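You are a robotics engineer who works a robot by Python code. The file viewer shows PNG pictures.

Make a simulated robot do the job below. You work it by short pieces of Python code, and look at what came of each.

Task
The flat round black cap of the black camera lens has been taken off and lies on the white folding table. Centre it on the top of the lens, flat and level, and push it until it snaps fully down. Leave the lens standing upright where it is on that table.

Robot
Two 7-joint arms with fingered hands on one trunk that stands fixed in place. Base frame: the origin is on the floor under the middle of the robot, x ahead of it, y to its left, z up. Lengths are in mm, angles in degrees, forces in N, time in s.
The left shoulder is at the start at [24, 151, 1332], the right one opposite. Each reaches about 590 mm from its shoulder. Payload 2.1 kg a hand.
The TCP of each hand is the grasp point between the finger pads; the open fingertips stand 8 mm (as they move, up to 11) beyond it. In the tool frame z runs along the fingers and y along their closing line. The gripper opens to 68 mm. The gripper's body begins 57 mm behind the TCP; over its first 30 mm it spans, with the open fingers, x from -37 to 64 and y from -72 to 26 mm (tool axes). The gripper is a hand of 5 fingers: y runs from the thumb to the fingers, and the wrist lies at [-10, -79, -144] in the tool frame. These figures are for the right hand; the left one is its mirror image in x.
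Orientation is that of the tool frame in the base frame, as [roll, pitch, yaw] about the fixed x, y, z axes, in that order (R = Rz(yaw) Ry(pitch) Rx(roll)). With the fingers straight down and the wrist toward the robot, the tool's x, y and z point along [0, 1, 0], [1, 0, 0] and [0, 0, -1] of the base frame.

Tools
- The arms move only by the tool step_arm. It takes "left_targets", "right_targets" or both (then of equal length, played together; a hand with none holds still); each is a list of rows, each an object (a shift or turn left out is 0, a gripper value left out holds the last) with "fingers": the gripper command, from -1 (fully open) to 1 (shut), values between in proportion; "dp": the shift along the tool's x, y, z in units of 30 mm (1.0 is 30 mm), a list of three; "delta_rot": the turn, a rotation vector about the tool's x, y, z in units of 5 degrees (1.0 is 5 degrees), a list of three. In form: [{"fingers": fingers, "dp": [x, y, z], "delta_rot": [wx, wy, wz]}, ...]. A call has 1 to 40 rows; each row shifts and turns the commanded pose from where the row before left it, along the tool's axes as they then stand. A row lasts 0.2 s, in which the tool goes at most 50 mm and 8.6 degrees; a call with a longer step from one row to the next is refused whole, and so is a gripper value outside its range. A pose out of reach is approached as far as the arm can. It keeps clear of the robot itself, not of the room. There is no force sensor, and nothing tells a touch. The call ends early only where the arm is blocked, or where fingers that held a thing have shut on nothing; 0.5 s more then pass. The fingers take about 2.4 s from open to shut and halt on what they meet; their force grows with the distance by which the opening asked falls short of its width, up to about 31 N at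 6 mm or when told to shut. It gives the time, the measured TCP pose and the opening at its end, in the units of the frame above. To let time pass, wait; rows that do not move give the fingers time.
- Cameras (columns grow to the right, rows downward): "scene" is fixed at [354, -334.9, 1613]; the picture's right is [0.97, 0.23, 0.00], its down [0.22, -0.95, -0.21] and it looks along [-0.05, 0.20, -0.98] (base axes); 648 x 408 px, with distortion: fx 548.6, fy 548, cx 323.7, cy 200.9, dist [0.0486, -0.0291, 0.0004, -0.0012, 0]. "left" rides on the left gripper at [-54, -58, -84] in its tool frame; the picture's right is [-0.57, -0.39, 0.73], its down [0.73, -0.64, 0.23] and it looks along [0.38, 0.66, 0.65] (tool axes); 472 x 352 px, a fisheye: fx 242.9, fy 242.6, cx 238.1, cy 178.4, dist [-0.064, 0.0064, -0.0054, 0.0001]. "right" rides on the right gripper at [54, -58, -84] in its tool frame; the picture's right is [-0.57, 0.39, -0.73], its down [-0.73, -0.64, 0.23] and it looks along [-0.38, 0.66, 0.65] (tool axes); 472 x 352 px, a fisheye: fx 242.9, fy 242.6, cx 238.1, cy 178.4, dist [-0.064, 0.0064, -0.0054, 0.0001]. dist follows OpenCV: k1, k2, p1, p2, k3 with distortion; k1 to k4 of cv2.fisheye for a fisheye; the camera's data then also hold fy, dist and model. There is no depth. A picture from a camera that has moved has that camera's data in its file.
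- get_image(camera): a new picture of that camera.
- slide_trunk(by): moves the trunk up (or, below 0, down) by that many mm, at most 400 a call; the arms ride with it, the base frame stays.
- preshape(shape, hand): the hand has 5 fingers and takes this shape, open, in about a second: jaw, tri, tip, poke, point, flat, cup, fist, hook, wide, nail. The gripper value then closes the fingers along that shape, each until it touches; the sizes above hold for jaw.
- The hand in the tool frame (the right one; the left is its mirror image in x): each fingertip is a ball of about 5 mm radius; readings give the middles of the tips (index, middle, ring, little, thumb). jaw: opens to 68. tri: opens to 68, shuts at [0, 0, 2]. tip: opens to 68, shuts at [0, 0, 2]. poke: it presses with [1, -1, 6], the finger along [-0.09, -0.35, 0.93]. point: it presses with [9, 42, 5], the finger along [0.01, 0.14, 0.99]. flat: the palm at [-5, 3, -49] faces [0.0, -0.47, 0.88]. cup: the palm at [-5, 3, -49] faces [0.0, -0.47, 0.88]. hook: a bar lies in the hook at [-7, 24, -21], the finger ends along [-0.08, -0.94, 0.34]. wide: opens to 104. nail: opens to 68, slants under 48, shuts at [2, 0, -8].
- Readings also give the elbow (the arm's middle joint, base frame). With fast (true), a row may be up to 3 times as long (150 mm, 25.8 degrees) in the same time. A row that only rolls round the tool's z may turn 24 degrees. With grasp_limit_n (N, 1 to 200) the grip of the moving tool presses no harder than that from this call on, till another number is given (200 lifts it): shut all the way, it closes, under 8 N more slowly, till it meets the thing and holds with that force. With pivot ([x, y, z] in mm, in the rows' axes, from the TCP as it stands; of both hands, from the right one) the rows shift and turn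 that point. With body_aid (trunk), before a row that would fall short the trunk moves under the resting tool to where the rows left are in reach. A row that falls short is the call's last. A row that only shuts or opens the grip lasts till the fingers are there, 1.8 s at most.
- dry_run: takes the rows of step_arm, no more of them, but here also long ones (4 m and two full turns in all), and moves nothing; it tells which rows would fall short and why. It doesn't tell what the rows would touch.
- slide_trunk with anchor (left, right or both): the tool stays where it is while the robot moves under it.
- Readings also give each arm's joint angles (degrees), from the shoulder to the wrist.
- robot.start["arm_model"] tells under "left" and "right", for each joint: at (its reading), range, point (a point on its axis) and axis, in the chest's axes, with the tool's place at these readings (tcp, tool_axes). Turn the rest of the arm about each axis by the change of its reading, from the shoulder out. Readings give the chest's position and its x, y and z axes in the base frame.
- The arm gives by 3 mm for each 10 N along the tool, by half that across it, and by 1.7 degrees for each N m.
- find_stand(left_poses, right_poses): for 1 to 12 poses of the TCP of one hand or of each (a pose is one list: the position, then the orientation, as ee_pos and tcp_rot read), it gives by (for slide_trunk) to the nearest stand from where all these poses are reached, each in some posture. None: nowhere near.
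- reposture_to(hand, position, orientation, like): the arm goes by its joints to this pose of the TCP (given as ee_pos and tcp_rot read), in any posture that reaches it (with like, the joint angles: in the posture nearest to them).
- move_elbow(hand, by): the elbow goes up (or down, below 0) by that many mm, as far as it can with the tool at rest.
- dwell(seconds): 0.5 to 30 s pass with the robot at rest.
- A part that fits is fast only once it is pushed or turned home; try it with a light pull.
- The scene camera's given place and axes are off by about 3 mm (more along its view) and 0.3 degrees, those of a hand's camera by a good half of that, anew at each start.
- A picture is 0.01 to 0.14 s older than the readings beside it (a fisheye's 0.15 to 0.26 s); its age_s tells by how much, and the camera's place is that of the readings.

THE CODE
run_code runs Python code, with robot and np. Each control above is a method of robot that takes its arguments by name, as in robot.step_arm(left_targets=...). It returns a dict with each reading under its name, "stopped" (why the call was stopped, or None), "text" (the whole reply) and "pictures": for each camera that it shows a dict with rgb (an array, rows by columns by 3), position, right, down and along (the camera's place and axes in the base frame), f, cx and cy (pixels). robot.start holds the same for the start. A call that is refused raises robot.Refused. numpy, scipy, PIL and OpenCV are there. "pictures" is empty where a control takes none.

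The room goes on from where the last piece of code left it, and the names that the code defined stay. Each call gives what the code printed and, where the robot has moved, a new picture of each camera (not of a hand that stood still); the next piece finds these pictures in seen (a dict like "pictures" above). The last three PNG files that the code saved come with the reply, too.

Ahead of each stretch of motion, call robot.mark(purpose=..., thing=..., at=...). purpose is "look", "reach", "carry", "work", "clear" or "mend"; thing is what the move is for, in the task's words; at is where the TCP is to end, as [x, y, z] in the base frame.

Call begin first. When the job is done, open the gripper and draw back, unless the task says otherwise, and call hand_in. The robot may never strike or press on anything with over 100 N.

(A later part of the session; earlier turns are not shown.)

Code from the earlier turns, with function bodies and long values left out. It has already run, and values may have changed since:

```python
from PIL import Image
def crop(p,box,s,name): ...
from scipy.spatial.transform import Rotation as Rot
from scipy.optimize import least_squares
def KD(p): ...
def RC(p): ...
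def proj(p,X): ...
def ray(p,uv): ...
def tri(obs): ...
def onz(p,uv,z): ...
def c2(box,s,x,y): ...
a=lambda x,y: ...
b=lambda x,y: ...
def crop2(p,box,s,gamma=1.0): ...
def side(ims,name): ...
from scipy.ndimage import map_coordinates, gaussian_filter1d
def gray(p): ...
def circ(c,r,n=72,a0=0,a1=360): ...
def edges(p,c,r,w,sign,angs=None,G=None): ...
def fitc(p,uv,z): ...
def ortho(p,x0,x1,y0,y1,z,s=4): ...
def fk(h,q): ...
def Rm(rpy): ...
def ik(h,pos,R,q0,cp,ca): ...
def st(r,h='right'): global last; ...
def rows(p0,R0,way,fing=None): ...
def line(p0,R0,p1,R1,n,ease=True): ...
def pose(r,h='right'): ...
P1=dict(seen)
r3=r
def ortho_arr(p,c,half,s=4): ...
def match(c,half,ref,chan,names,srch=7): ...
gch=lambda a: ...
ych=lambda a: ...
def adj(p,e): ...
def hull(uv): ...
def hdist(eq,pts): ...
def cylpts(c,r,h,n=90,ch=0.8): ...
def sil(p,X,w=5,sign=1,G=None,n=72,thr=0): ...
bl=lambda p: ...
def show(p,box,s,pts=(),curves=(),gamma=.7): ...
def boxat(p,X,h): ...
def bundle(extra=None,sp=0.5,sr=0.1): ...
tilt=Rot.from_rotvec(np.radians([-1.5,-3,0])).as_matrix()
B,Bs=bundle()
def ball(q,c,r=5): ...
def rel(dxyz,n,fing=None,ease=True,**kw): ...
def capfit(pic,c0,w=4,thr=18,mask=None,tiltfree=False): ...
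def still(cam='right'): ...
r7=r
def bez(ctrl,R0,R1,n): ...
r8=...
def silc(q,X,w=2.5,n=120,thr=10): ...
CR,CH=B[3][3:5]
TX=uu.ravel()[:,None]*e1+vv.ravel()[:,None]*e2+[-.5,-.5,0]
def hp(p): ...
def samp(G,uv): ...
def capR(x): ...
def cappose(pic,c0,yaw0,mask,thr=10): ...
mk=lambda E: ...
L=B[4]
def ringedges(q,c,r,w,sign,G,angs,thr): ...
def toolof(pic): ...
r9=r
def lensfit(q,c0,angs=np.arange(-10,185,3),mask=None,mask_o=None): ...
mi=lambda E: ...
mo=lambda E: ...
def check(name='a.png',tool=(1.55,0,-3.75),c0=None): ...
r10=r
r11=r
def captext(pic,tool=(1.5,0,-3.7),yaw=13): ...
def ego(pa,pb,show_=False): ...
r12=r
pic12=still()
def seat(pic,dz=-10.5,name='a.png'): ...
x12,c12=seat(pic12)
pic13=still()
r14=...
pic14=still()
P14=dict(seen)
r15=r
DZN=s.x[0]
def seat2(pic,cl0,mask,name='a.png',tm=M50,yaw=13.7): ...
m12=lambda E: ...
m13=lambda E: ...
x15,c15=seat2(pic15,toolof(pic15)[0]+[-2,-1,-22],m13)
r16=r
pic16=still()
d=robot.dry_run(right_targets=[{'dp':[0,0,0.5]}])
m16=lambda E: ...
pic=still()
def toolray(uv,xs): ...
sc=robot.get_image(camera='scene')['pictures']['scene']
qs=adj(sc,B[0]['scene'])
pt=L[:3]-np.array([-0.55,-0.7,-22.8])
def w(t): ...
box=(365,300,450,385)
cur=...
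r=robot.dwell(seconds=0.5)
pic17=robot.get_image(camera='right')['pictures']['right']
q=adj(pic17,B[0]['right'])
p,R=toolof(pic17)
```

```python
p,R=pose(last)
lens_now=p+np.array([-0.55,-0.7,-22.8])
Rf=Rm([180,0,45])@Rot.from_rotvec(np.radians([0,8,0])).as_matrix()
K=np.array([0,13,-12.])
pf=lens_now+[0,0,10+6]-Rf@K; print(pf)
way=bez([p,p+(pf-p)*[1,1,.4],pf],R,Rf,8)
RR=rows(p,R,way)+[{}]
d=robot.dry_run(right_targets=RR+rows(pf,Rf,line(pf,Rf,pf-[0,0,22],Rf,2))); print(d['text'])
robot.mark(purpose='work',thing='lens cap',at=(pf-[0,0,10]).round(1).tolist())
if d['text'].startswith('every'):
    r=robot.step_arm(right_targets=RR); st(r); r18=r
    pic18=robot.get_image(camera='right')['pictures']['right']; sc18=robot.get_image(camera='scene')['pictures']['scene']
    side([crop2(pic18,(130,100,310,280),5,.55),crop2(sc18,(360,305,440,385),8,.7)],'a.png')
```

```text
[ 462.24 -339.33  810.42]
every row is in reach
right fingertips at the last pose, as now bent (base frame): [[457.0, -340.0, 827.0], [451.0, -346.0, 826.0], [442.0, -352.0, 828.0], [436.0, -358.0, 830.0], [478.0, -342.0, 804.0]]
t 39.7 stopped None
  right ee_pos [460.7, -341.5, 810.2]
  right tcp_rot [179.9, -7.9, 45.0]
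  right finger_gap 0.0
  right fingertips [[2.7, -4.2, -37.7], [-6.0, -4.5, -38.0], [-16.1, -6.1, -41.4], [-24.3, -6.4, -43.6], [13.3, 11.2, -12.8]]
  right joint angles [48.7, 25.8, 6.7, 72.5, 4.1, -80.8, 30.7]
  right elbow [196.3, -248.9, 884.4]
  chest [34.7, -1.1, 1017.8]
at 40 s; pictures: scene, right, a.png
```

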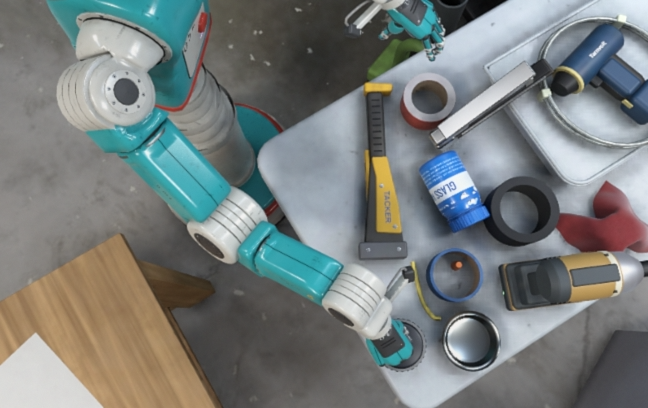

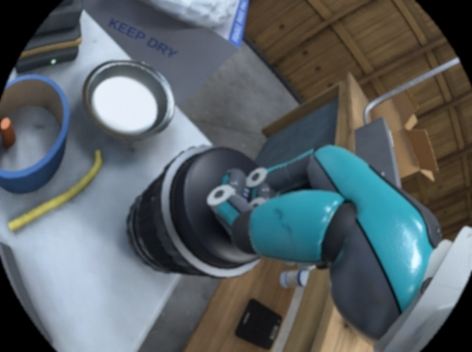

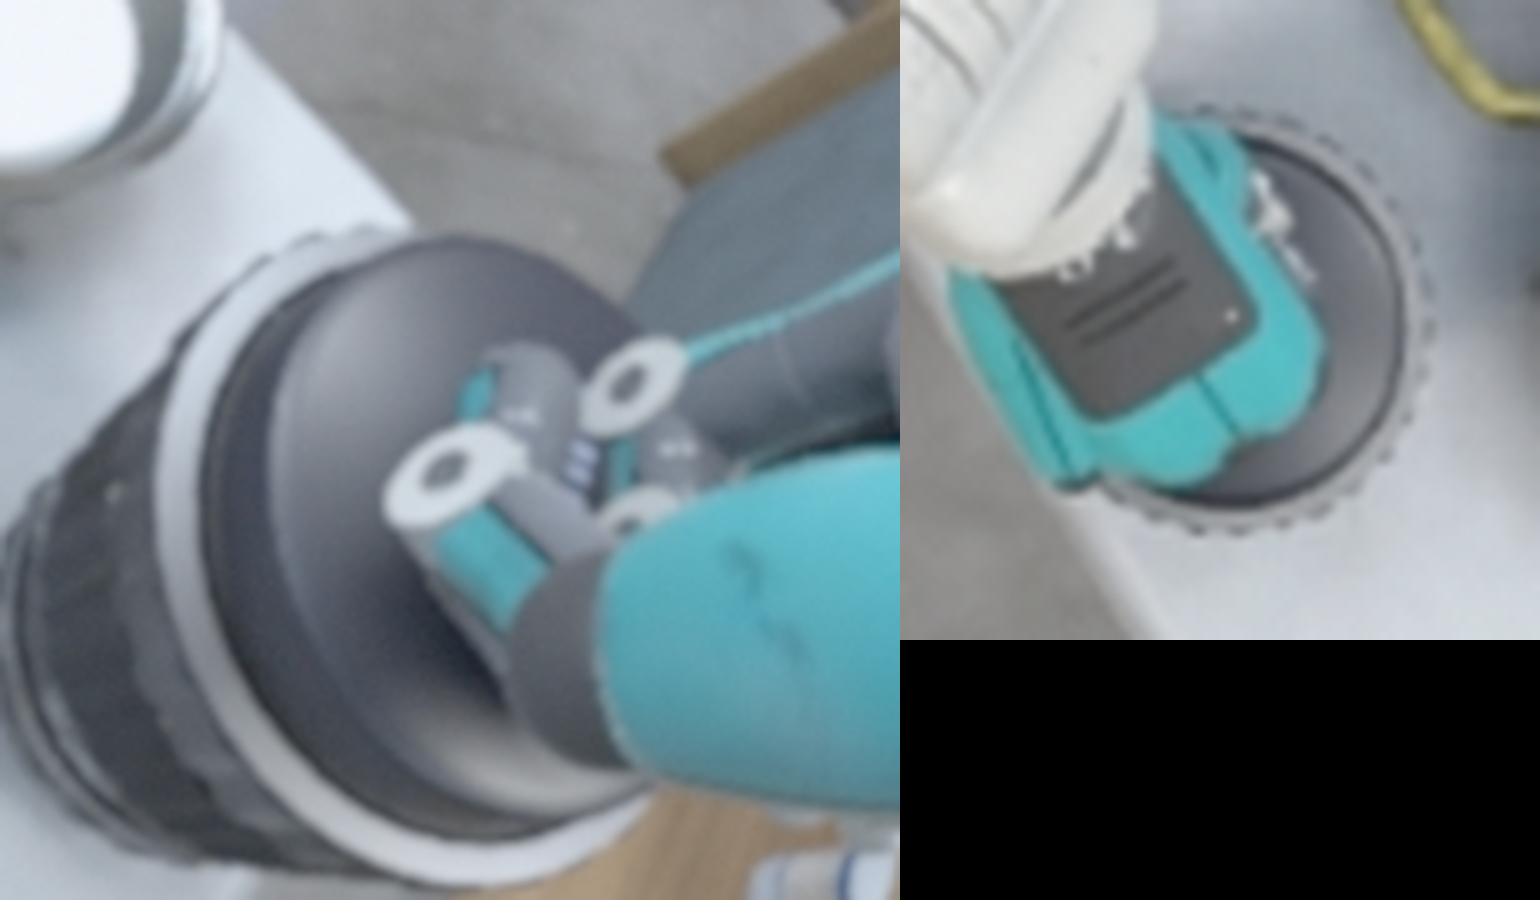

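```python
from scipy.special import erf
def gapfit(sc,angs=np.arange(-90,80,10),verb=False):
    qs=adj(sc,B[0]['scene']); G=(gray(qs)/255)
    rr=np.linspace(27.5,35,31); V=[];XY=[]
    for t in np.radians(np.arange(angs[0],angs[-1],1.5)):
        X=np.c_[L[0]+rr*np.cos(t),L[1]+rr*np.sin(t),np.full(len(rr),L[2])]; uv=proj(qs,X); V.append(map_coordinates(G,[uv[:,1],uv[:,0]],order=3)); XY.append(X[:,:2])
    V=np.array(V);XY=np.array(XY)-L[:2]
    def f(z):
        a_=.5*(1-erf((np.hypot(XY[...,0]-z[0],XY[...,1]-z[1])-z[2])/z[3])); b_=.5*(1+erf((np.hypot(XY[...,0]-z[5],XY[...,1]-z[6])-L[3])/z[3]))
        out=[]
        for i in range(len(V)):
            A=np.c_[a_[i],b_[i]]; y=V[i]-z[4]*(1-a_[i]-b_[i]); out.append(A@np.linalg.lstsq(A,y,rcond=None)[0]-y)
        return np.r_[np.concatenate(out),(z[4]-.17)*2]
    s=least_squares(f,[1.5,0,29.7,1,.17,0,0]); print('  scene: cap apparent',s.x[:2],'r',s.x[2].round(2),'lens shift',s.x[5:7],'rel',s.x[:2]-s.x[5:7],s.x[3:5],np.std(s.fun).round(4))
    return s.x
g18=gapfit(sc18)
par=(L[:2]-adj(sc18,B[0]['scene'])['position'][:2])/(1613-L[2]); print('parallax per mm',par)
def nearedge(pic,rel_app,name='a.png'):
    q=adj(pic,B[0]['right']); p,R=toolof(pic)
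    c,EE=lensfit(q,p+R@np.array(TL),angs=np.arange(10,170,2),mask=lambda E:E[:,0]<240,mask_o=lambda E:(E[:,0]<215)&(E[:,1]>175))
    h=10.
    for it in range(3):
        En=ringedges(q,c+np.r_[rel_app-par*h,h+DZN],CR,4,-1,np.log(gray(q)+10)*50,np.arange(35,125,2),2.5)
        s=least_squares(lambda v:hdist(hull(proj(q,circ(c+np.r_[rel_app-par*v[0],v[0]+DZN],CR,180))),En),[h],loss='soft_l1',f_scale=.3); h=s.x[0]
    print('  cap top above rim',round(h,2),'offset',rel_app-par*h,np.std(s.fun).round(2),'lens in tool',R.T@(c-p),'lens-tcp',c-p)
    if name: show(q,(145,120,290,290),6,np.r_[EE,En],[],.5).save(name)
    return h,c,R.T@(c-p)
TL=[0,13,4]
h18,c18,TL=nearedge(pic18,g18[:2]-g18[5:7])
```

```text
scene: cap apparent [1.53 0.51] r 29.58 lens shift [-0.23  0.1 ] rel [1.77 0.41] [1.18 0.11] 0.0141
parallax per mm [ 0.14 -0.02]
  lens [ 468.72 -351.23  805.42   36.29] 0.23 80 47 sd [0.04 0.08 0.17 0.03]
  cap top above rim 11.21 offset [0.18 0.62] 0.92 lens in tool [-1.94 13.53  5.72] lens-tcp [  8.78 -10.37  -5.91]
at 40 s; pictures: a.png
```

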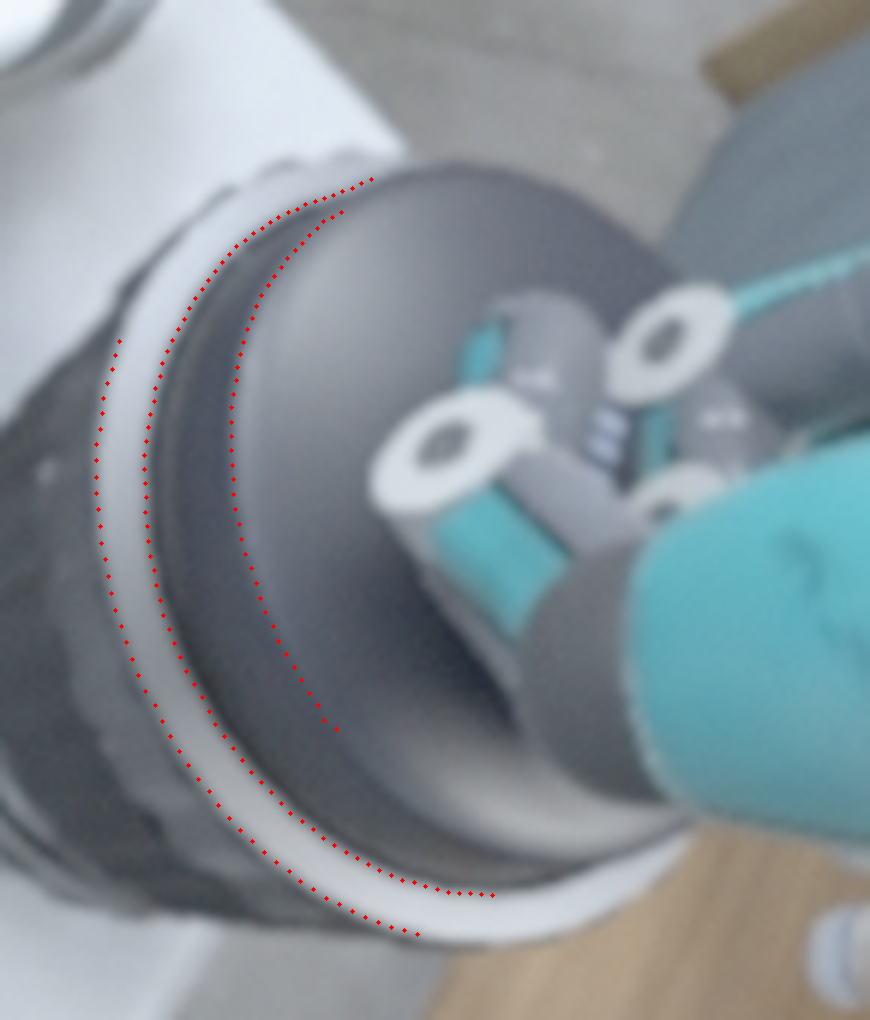

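```python
def look(name='b.png'):
    global TL
    pic=robot.get_image(camera='right')['pictures']['right']; sc=robot.get_image(camera='scene')['pictures']['scene']
    side([crop2(pic,(130,100,310,280),5,.55),crop2(sc,(360,305,440,385),8,.7)],name)
    return pic,sc
p,R=pose(last)
way=line(p,R,p+[0,0,-5],R,3,ease=False); way+=line(way[-1][0],R,way[-1][0]+[-1.1,-1.7,-7],R,6,ease=False)
r=robot.step_arm(right_targets=rows(p,R,way)+[{}]); st(r); r19=r
pic19,sc19=look()
g19=gapfit(sc19); TL=np.array([-1,13.5,-2.]); h19,c19,TL=nearedge(pic19,g19[:2]-g19[5:7])
```

```text
t 42.2 stopped None
  right ee_pos [459.8, -338.4, 806.3]
  right tcp_rot [179.5, -8.4, 45.4]
  right finger_gap 0.0
  right fingertips [[2.7, -4.2, -37.7], [-6.0, -4.5, -38.0], [-16.1, -6.1, -41.4], [-24.3, -6.4, -43.6], [13.8, 14.0, -15.5]]
  right joint angles [47.6, 25.6, 7.1, 71.8, 4.6, -78.6, 30.7]
  right elbow [194.2, -249.8, 885.2]
  chest [32.2, 1.5, 1017.5]
  scene: cap apparent [1.56 0.48] r 29.58 lens shift [-0.19  0.06] rel [1.74 0.41] [1.17 0.12] 0.0134
  lens [ 468.33 -350.09  808.75   36.27] 0.31 80 36 sd [0.04 0.08 0.16 0.04]
  cap top above rim 10.97 offset [0.19 0.61] 0.97 lens in tool [-1.35 15.11 -1.01] lens-tcp [  9.67 -11.7    0.95]
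at 42 s; pictures: scene, right, b.png, a.png
```

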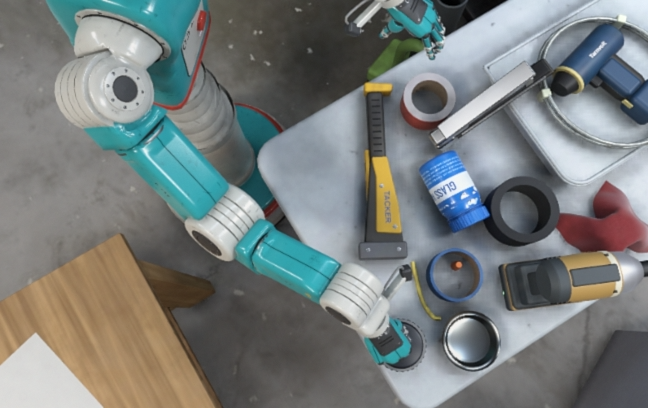

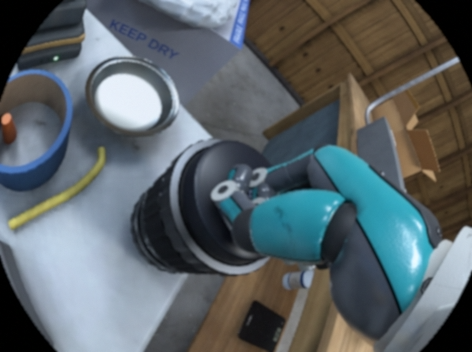

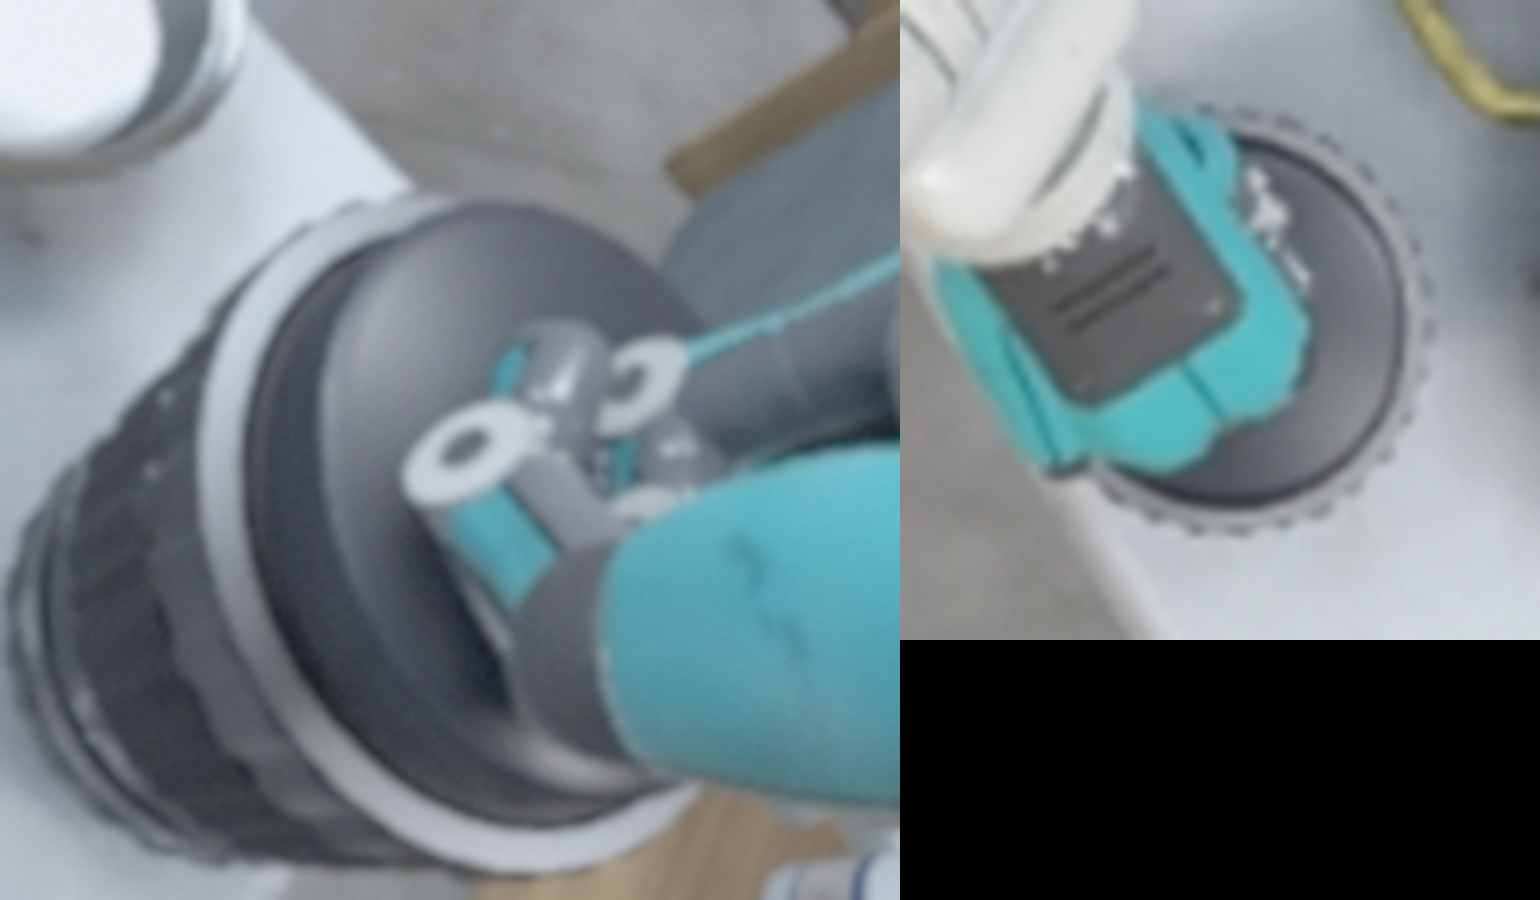

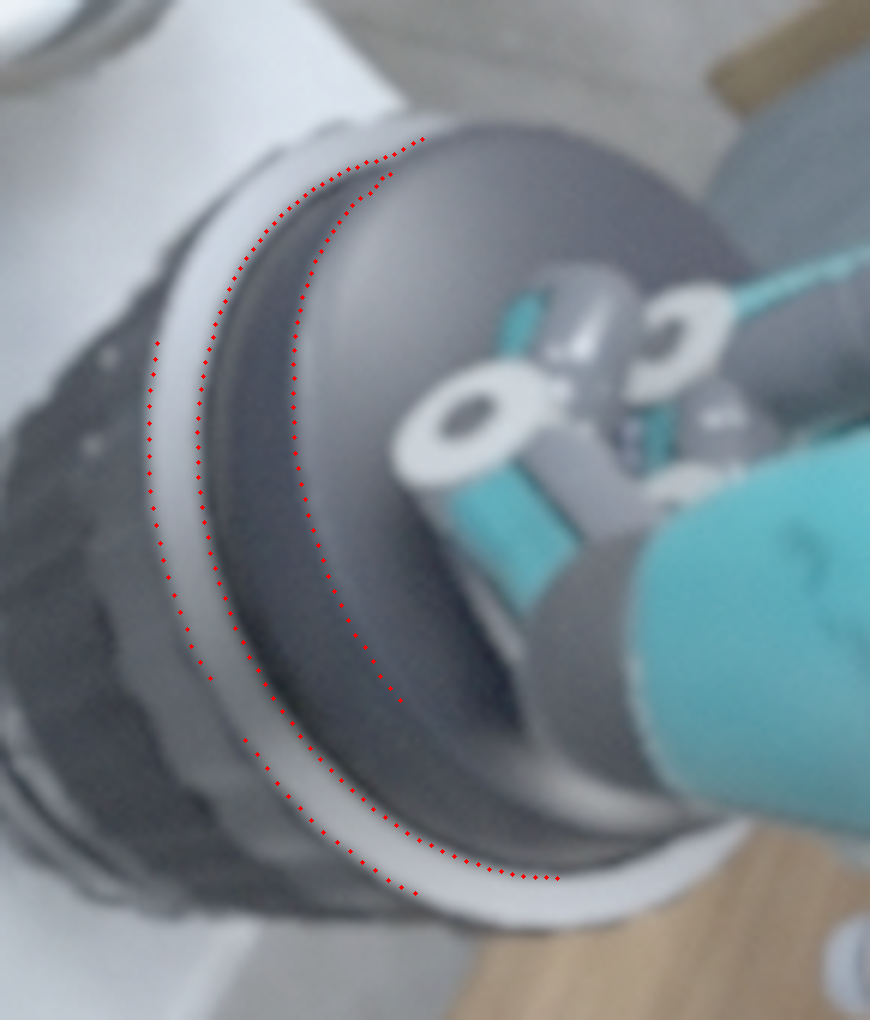

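```python
p,R=pose(last)
r=robot.step_arm(right_targets=rows(p,R,line(p,R,p+[-0.9,-2.0,-7],R,6,ease=False))+[{}]); st(r); r20=r
pic20,sc20=look()
g20=gapfit(sc20); TL=TL+[0,0,-1.5]; h20,c20,TL=nearedge(pic20,g20[:2]-g20[5:7])
```

```text
t 44.1 stopped None
  right ee_pos [460.9, -341.8, 806.4]
  right tcp_rot [178.6, -9.0, 45.5]
  right finger_gap 0.0
  right fingertips [[2.7, -4.2, -37.7], [-6.0, -4.5, -38.0], [-16.1, -6.1, -41.4], [-24.3, -6.4, -43.6], [14.2, 13.9, -14.7]]
  right joint angles [47.8, 26.0, 7.5, 70.3, 5.1, -76.7, 30.1]
  right elbow [193.2, -248.4, 881.1]
  chest [28.5, 4.7, 1017.6]
  scene: cap apparent [ 1.72 -0.14] r 29.47 lens shift [-0.13 -0.55] rel [1.85 0.41] [1.17 0.12] 0.0133
  lens [ 468.48 -350.17  807.83   36.24] 0.36 80 38 sd [0.04 0.08 0.16 0.04]
  cap top above rim 10.97 offset [0.29 0.61] 1.03 lens in tool [-0.47 14.4  -1.01] lens-tcp [  9.79 -10.54   1.22]
at 44 s; pictures: scene, b.png, a.png
```

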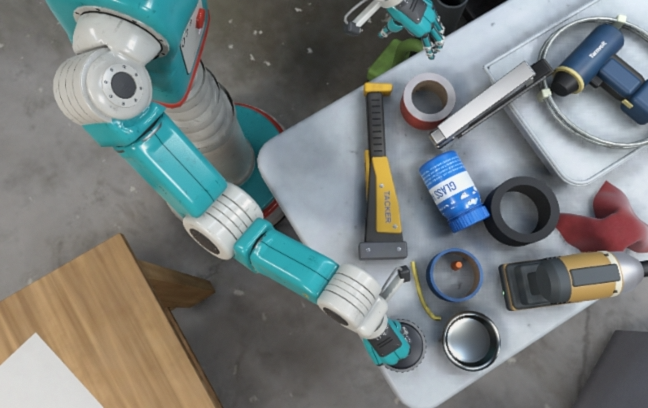

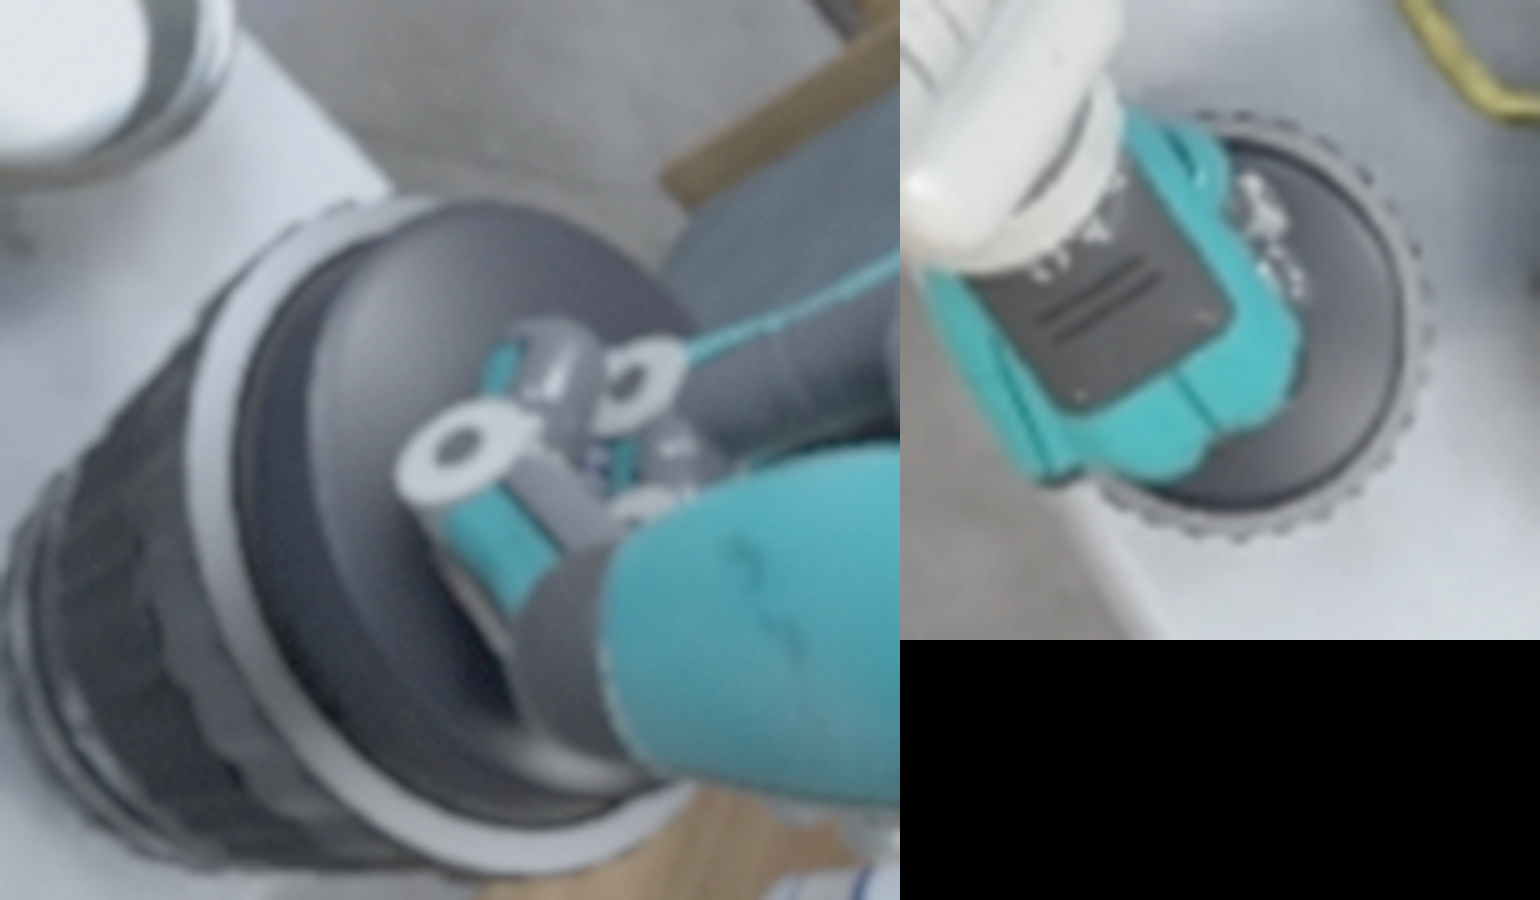

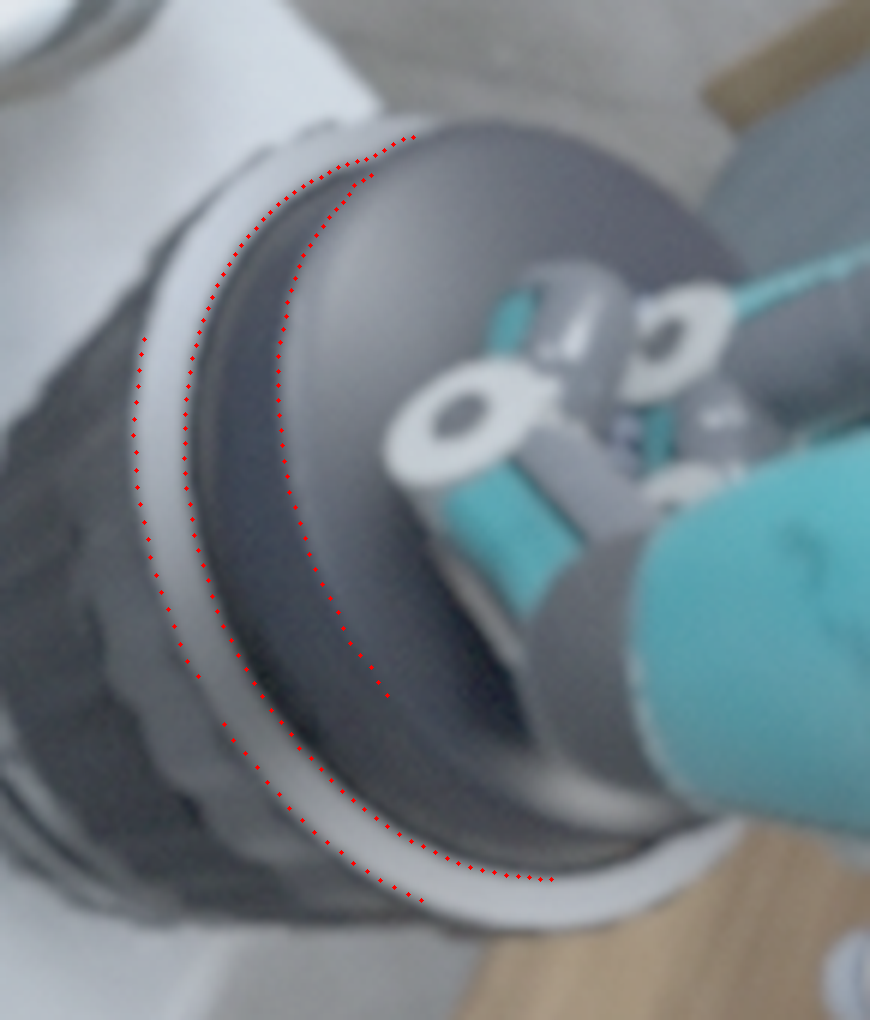

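```python
A0=np.array(r18['chest axes']);C0=np.array(r18['chest position']); f0=fk('right',r18['right_joint angles'])
for rr,cmd in ((r19,[-1.1,-1.7,-12]),(r20,[-2,-3.7,-19])):
    A=np.array(rr['chest axes']);C=np.array(rr['chest position']); f=fk('right',rr['right_joint angles'])
    print('chest rot',np.degrees(Rot.from_matrix(A.T@A0).as_rotvec()),'shift',C-C0,'trunk give at tcp',f[0]@A+C-(f[0]@A0+C0),'arm moved',(f[0]-f0[0])@A0,'arm give',(f[0]-f0[0])@A0-cmd,'left hand',np.array(rr['left_ee_pos'])-r18['left_ee_pos'])
for n,rr in (('r3',r3),('r7',r7),('r8',r8),('r9',r9),('r10',r10),('r11',r11),('r12',r12),('r14',r14),('r15',r15),('r18',r18),('r19',r19),('r20',r20)): print(n,rr['chest position'],rr['chest axes'][2])
side([crop2(k,b_,9,.4) for k,b_ in ((pic13,(125,170,175,270)),(pic17,(125,170,175,270)),(pic20,(162,150,212,250)))],'a.png')
side([crop2(k,(130,165,260,320),6,.45) for k in (P14['right'],pic14)],'b.png')
```

```text
chest rot [-0.15 -0.14  0.01] shift [-2.5  2.6 -0.3] trunk give at tcp [-1.97  2.12  1.61] arm moved [ 0.73 -0.05 -8.01] arm give [1.83 1.65 3.99] left hand [-0.9  1.1  1. ]
chest rot [-0.33 -0.29  0.01] shift [-6.2  5.8 -0.2] trunk give at tcp [-5.05  4.64  3.95] arm moved [ 2.57 -4.99 -9.53] arm give [ 4.57 -1.29  9.47] left hand [-1.7  0.7 -0.2]
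r3 [34.6, 0.0, 1017.4] [0.1362, -0.0003, 0.9907]
r7 [34.5, 0.0, 1017.5] [0.1361, -0.0003, 0.9907]
r8 [35.0, -0.5, 1017.5] [0.1366, -0.0008, 0.9906]
r9 [34.5, -1.1, 1016.6] [0.1369, -0.001, 0.9906]
r10 [34.5, -1.1, 1016.6] [0.1368, -0.001, 0.9906]
r11 [34.1, -0.8, 1016.7] [0.1364, -0.0007, 0.9906]
r12 [34.5, -1.1, 1016.6] [0.1368, -0.001, 0.9906]
r14 [33.9, 1.2, 1017.9] [0.1346, 0.0008, 0.9909]
r15 [34.8, -1.0, 1017.8] [0.1369, -0.001, 0.9906]
r18 [34.7, -1.1, 1017.8] [0.1367, -0.001, 0.9906]
r19 [32.2, 1.5, 1017.5] [0.1343, 0.0016, 0.9909]
r20 [28.5, 4.7, 1017.6] [0.1317, 0.0048, 0.9913]
at 44 s; pictures: a.png, b.png
```

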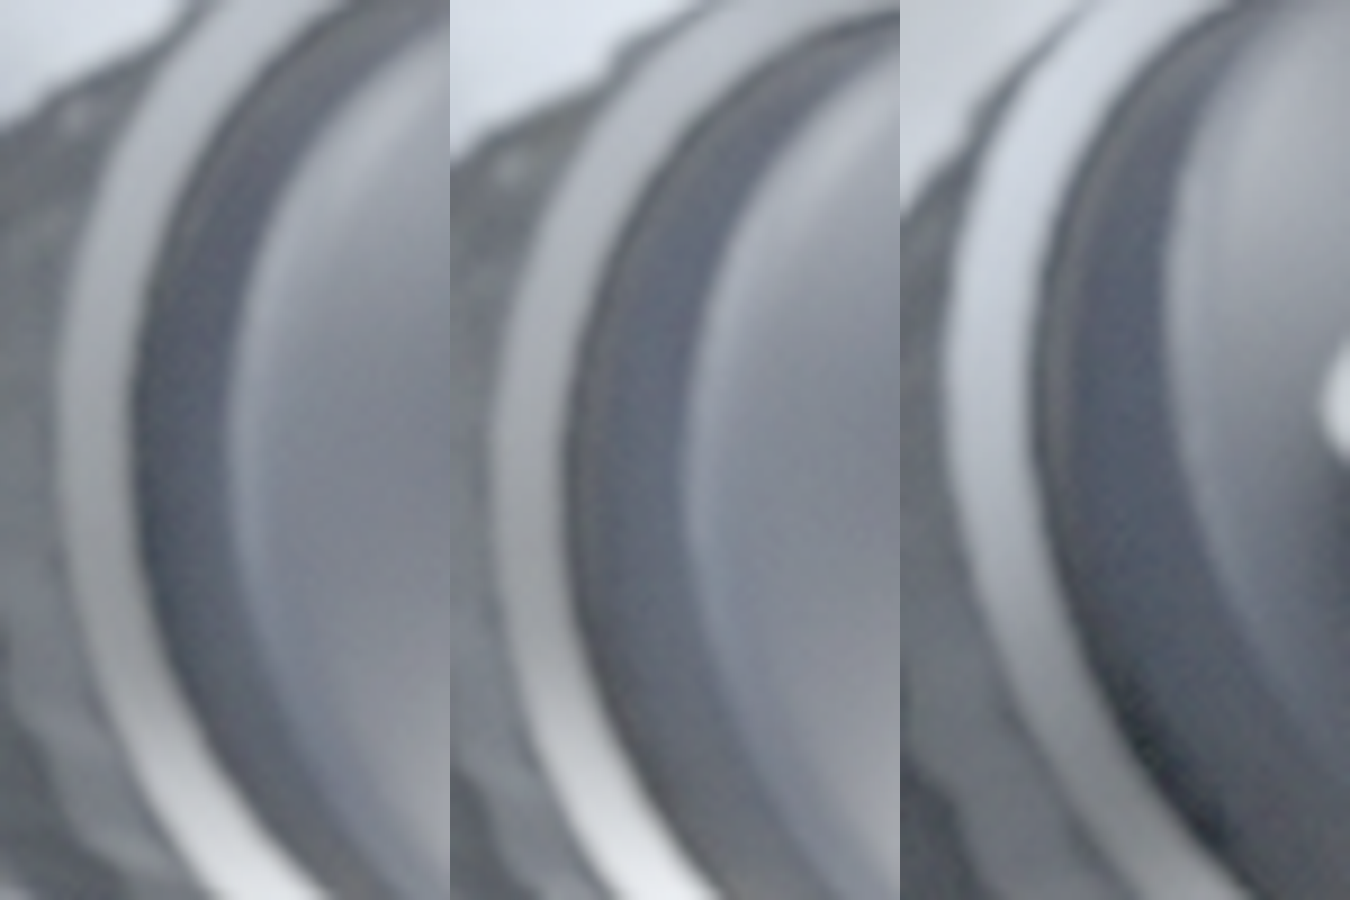

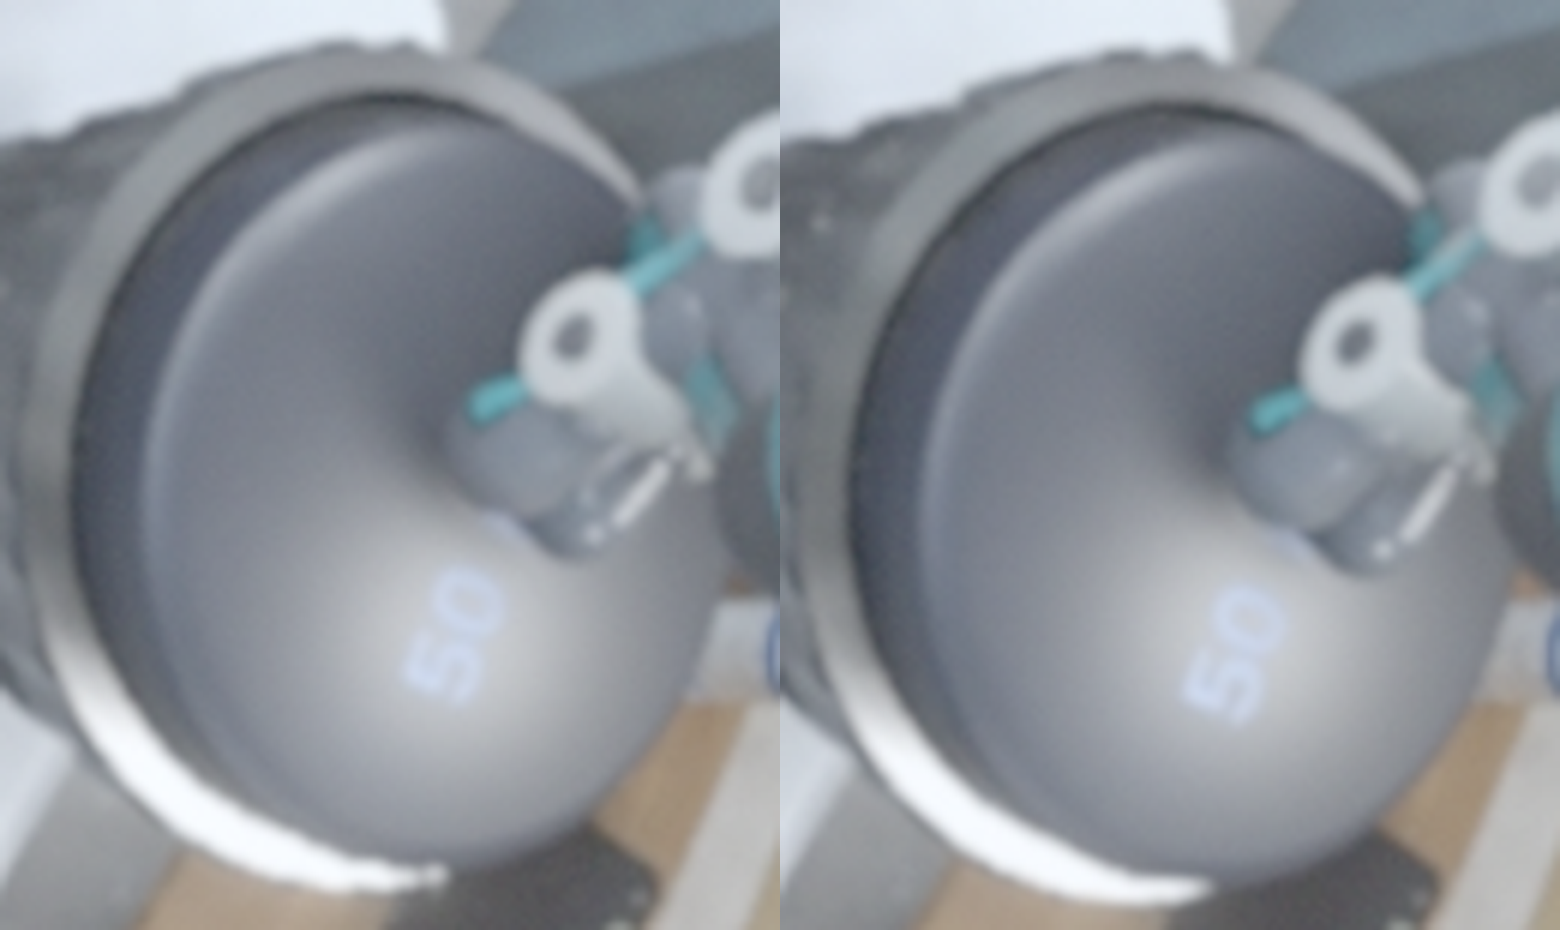

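```python
p,R=pose(last)
r=robot.step_arm(right_targets=rows(p,R,line(p,R,p+[-0.7,-1.0,-5.5],R,5,ease=False))+[{}]); st(r); r21=r; print(r['chest axes'][2])
pic21,sc21=look()
g21=gapfit(sc21); h21,c21,TL=nearedge(pic21,g21[:2]-g21[5:7],None)
```

```text
t 45.8 stopped stopped in row 6 (right hand): the arm was blocked; the commanded pose is now the measured one
  right ee_pos [463.3, -344.6, 810.9]
  right tcp_rot [177.9, -9.7, 45.8]
  right finger_gap 0.0
  right fingertips [[2.7, -4.2, -37.7], [-6.0, -4.5, -38.0], [-16.1, -6.1, -41.4], [-24.3, -6.4, -43.6], [9.6, 9.4, -11.0]]
  right joint angles [47.6, 26.1, 7.9, 72.2, 5.4, -77.2, 30.1]
  right elbow [191.5, -249.8, 884.1]
  chest [33.5, 2.0, 1017.6]
[0.1353, 0.0015, 0.9908]
  scene: cap apparent [ 1.08 -1.41] r 28.98 lens shift [-1.11 -1.82] rel [2.19 0.4 ] [1.17 0.14] 0.0186
  lens [ 470.76 -353.99  813.6    36.22] 0.37 80 42 sd [0.05 0.09 0.18 0.03]
  cap top above rim 11.02 offset [0.62 0.6 ] 1.27 lens in tool [-1.09 12.73 -0.37] lens-tcp [ 8.27 -9.73  0.64]
at 46 s; pictures: scene, right, b.png
```

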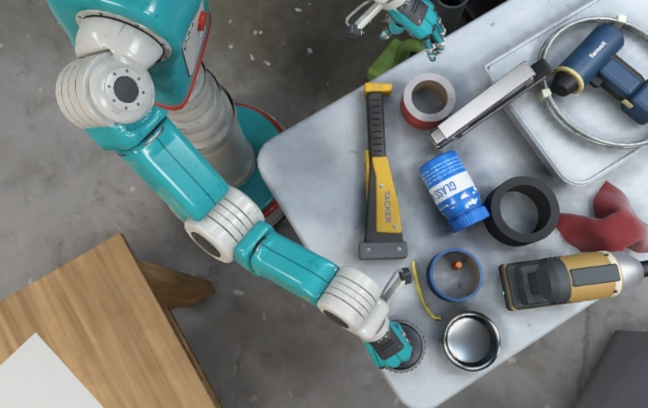

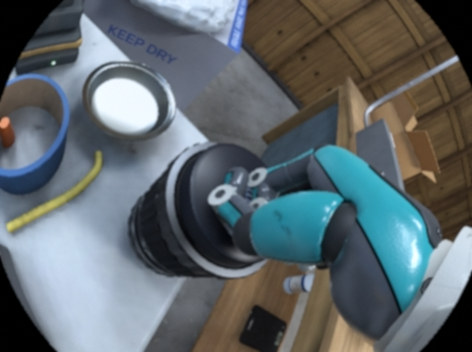

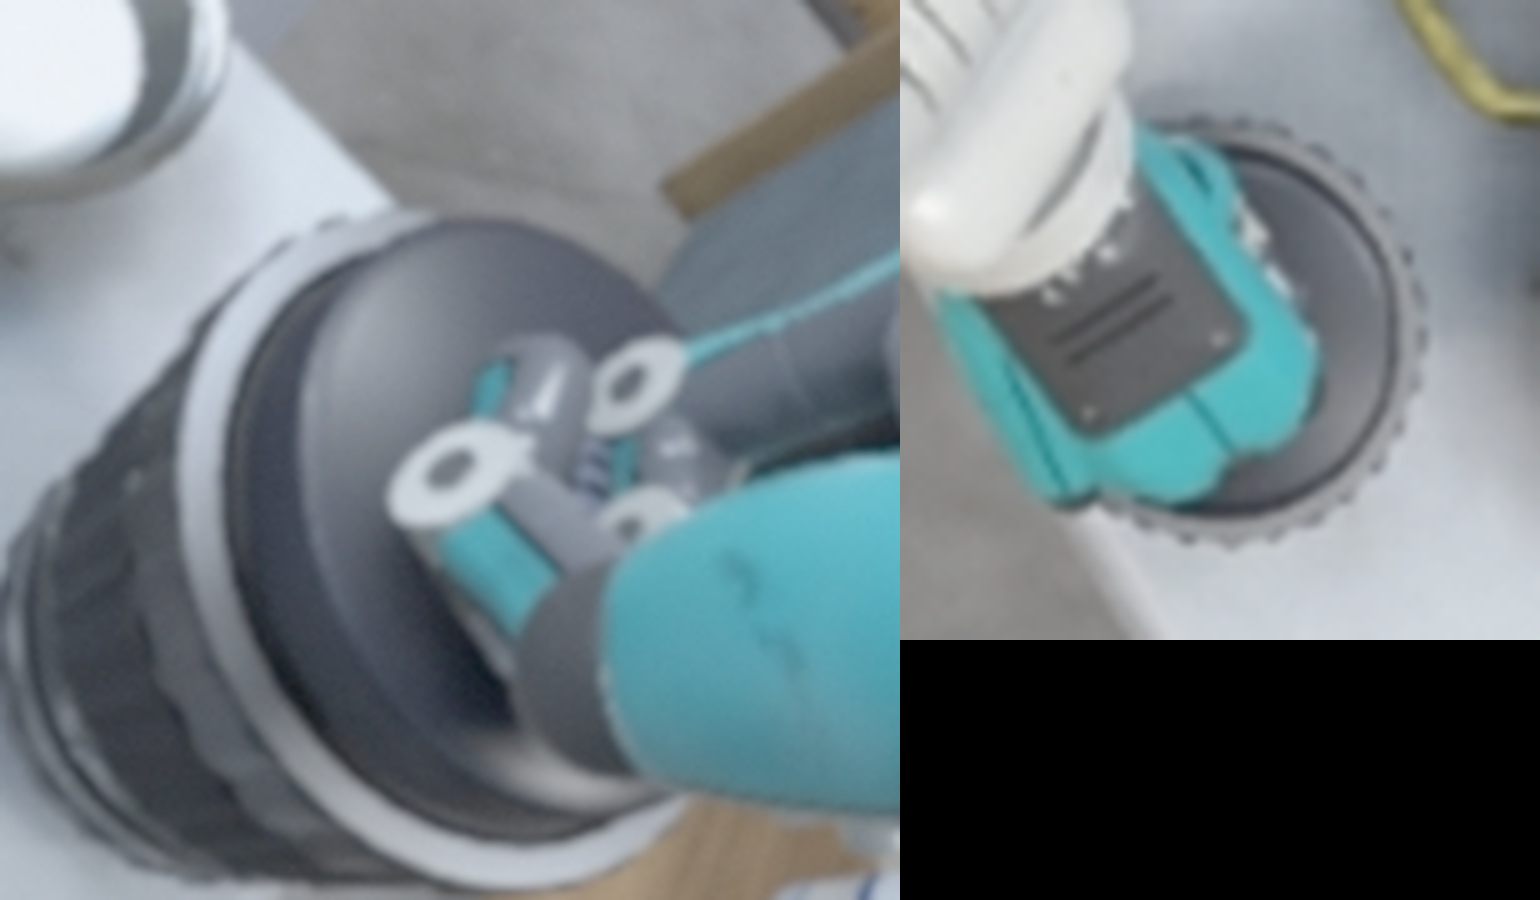

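```python
p,R=pose(last)
Rp=Rm([180,0,45])@tilt
robot.mark(purpose='clear',thing='lens cap',at=[468.3,-350.4,836])
way=line(p,R,p+[0.5,1.0,6],R,4,ease=False)
p1=way[-1][0]
way+=bez([p1,p1+[0,0,14],[468.3,-350.4,836]],R,Rp,7)
r=robot.step_arm(right_targets=rows(p,R,way)); st(r)
robot.mark(purpose='reach',thing='lens cap',at=[468.3,-350.4,813.5])
r=robot.preshape(shape='tri',hand='right'); st(r); r22=r
pic22=robot.get_image(camera='right')['pictures']['right']; sc22=robot.get_image(camera='scene')['pictures']['scene']
side([crop2(pic22,(100,120,300,320),4,.55),crop2(sc22,(360,305,440,385),8,.7)],'b.png')
x22,c22=seat2(pic22,np.array([468.2,-350.5,808]),m12,'a.png',tm=np.ones(len(TX),bool))
```

```text
t 48.3 stopped None
  right ee_pos [466.8, -351.3, 829.0]
  right tcp_rot [179.2, 3.2, 44.9]
  right finger_gap 0.0
  right fingertips [[2.7, -4.2, -37.7], [-6.0, -4.5, -38.0], [-16.1, -6.1, -41.4], [-24.3, -6.4, -43.6], [11.8, 11.0, -11.8]]
  right joint angles [57.8, 26.1, -1.0, 63.7, -3.1, -83.8, 28.6]
  right elbow [217.5, -250.4, 909.6]
  chest [35.7, -1.6, 1016.1]
t 49.2 stopped None
  right ee_pos [466.9, -351.2, 828.7]
  right tcp_rot [179.2, 3.2, 44.9]
  right finger_gap 63.9
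  right fingertips [[6.1, 36.6, 2.8], [-5.9, 34.6, 2.5], [-16.3, -5.2, -36.8], [-23.9, -5.3, -40.4], [1.2, -37.2, 1.8]]
  right joint angles [57.7, 26.1, -1.0, 63.7, -3.1, -83.8, 28.6]
  right elbow [217.5, -250.4, 909.6]
  chest [35.7, -1.6, 1016.1]
  lens [ 468.77 -349.85  807.65   36.26] 0.35 76 45 sd [0.04 0.1  0.22 0.04]
  cap-lens [ 0.    0.51 10.94] yaw 14.7 | free tilt [ 0.13 -0.84  9.28] [-1.69 -0.61]  lens-tcp [  2.1   -0.39 -20.72]
at 49 s; pictures: scene, right, b.png, a.png
```

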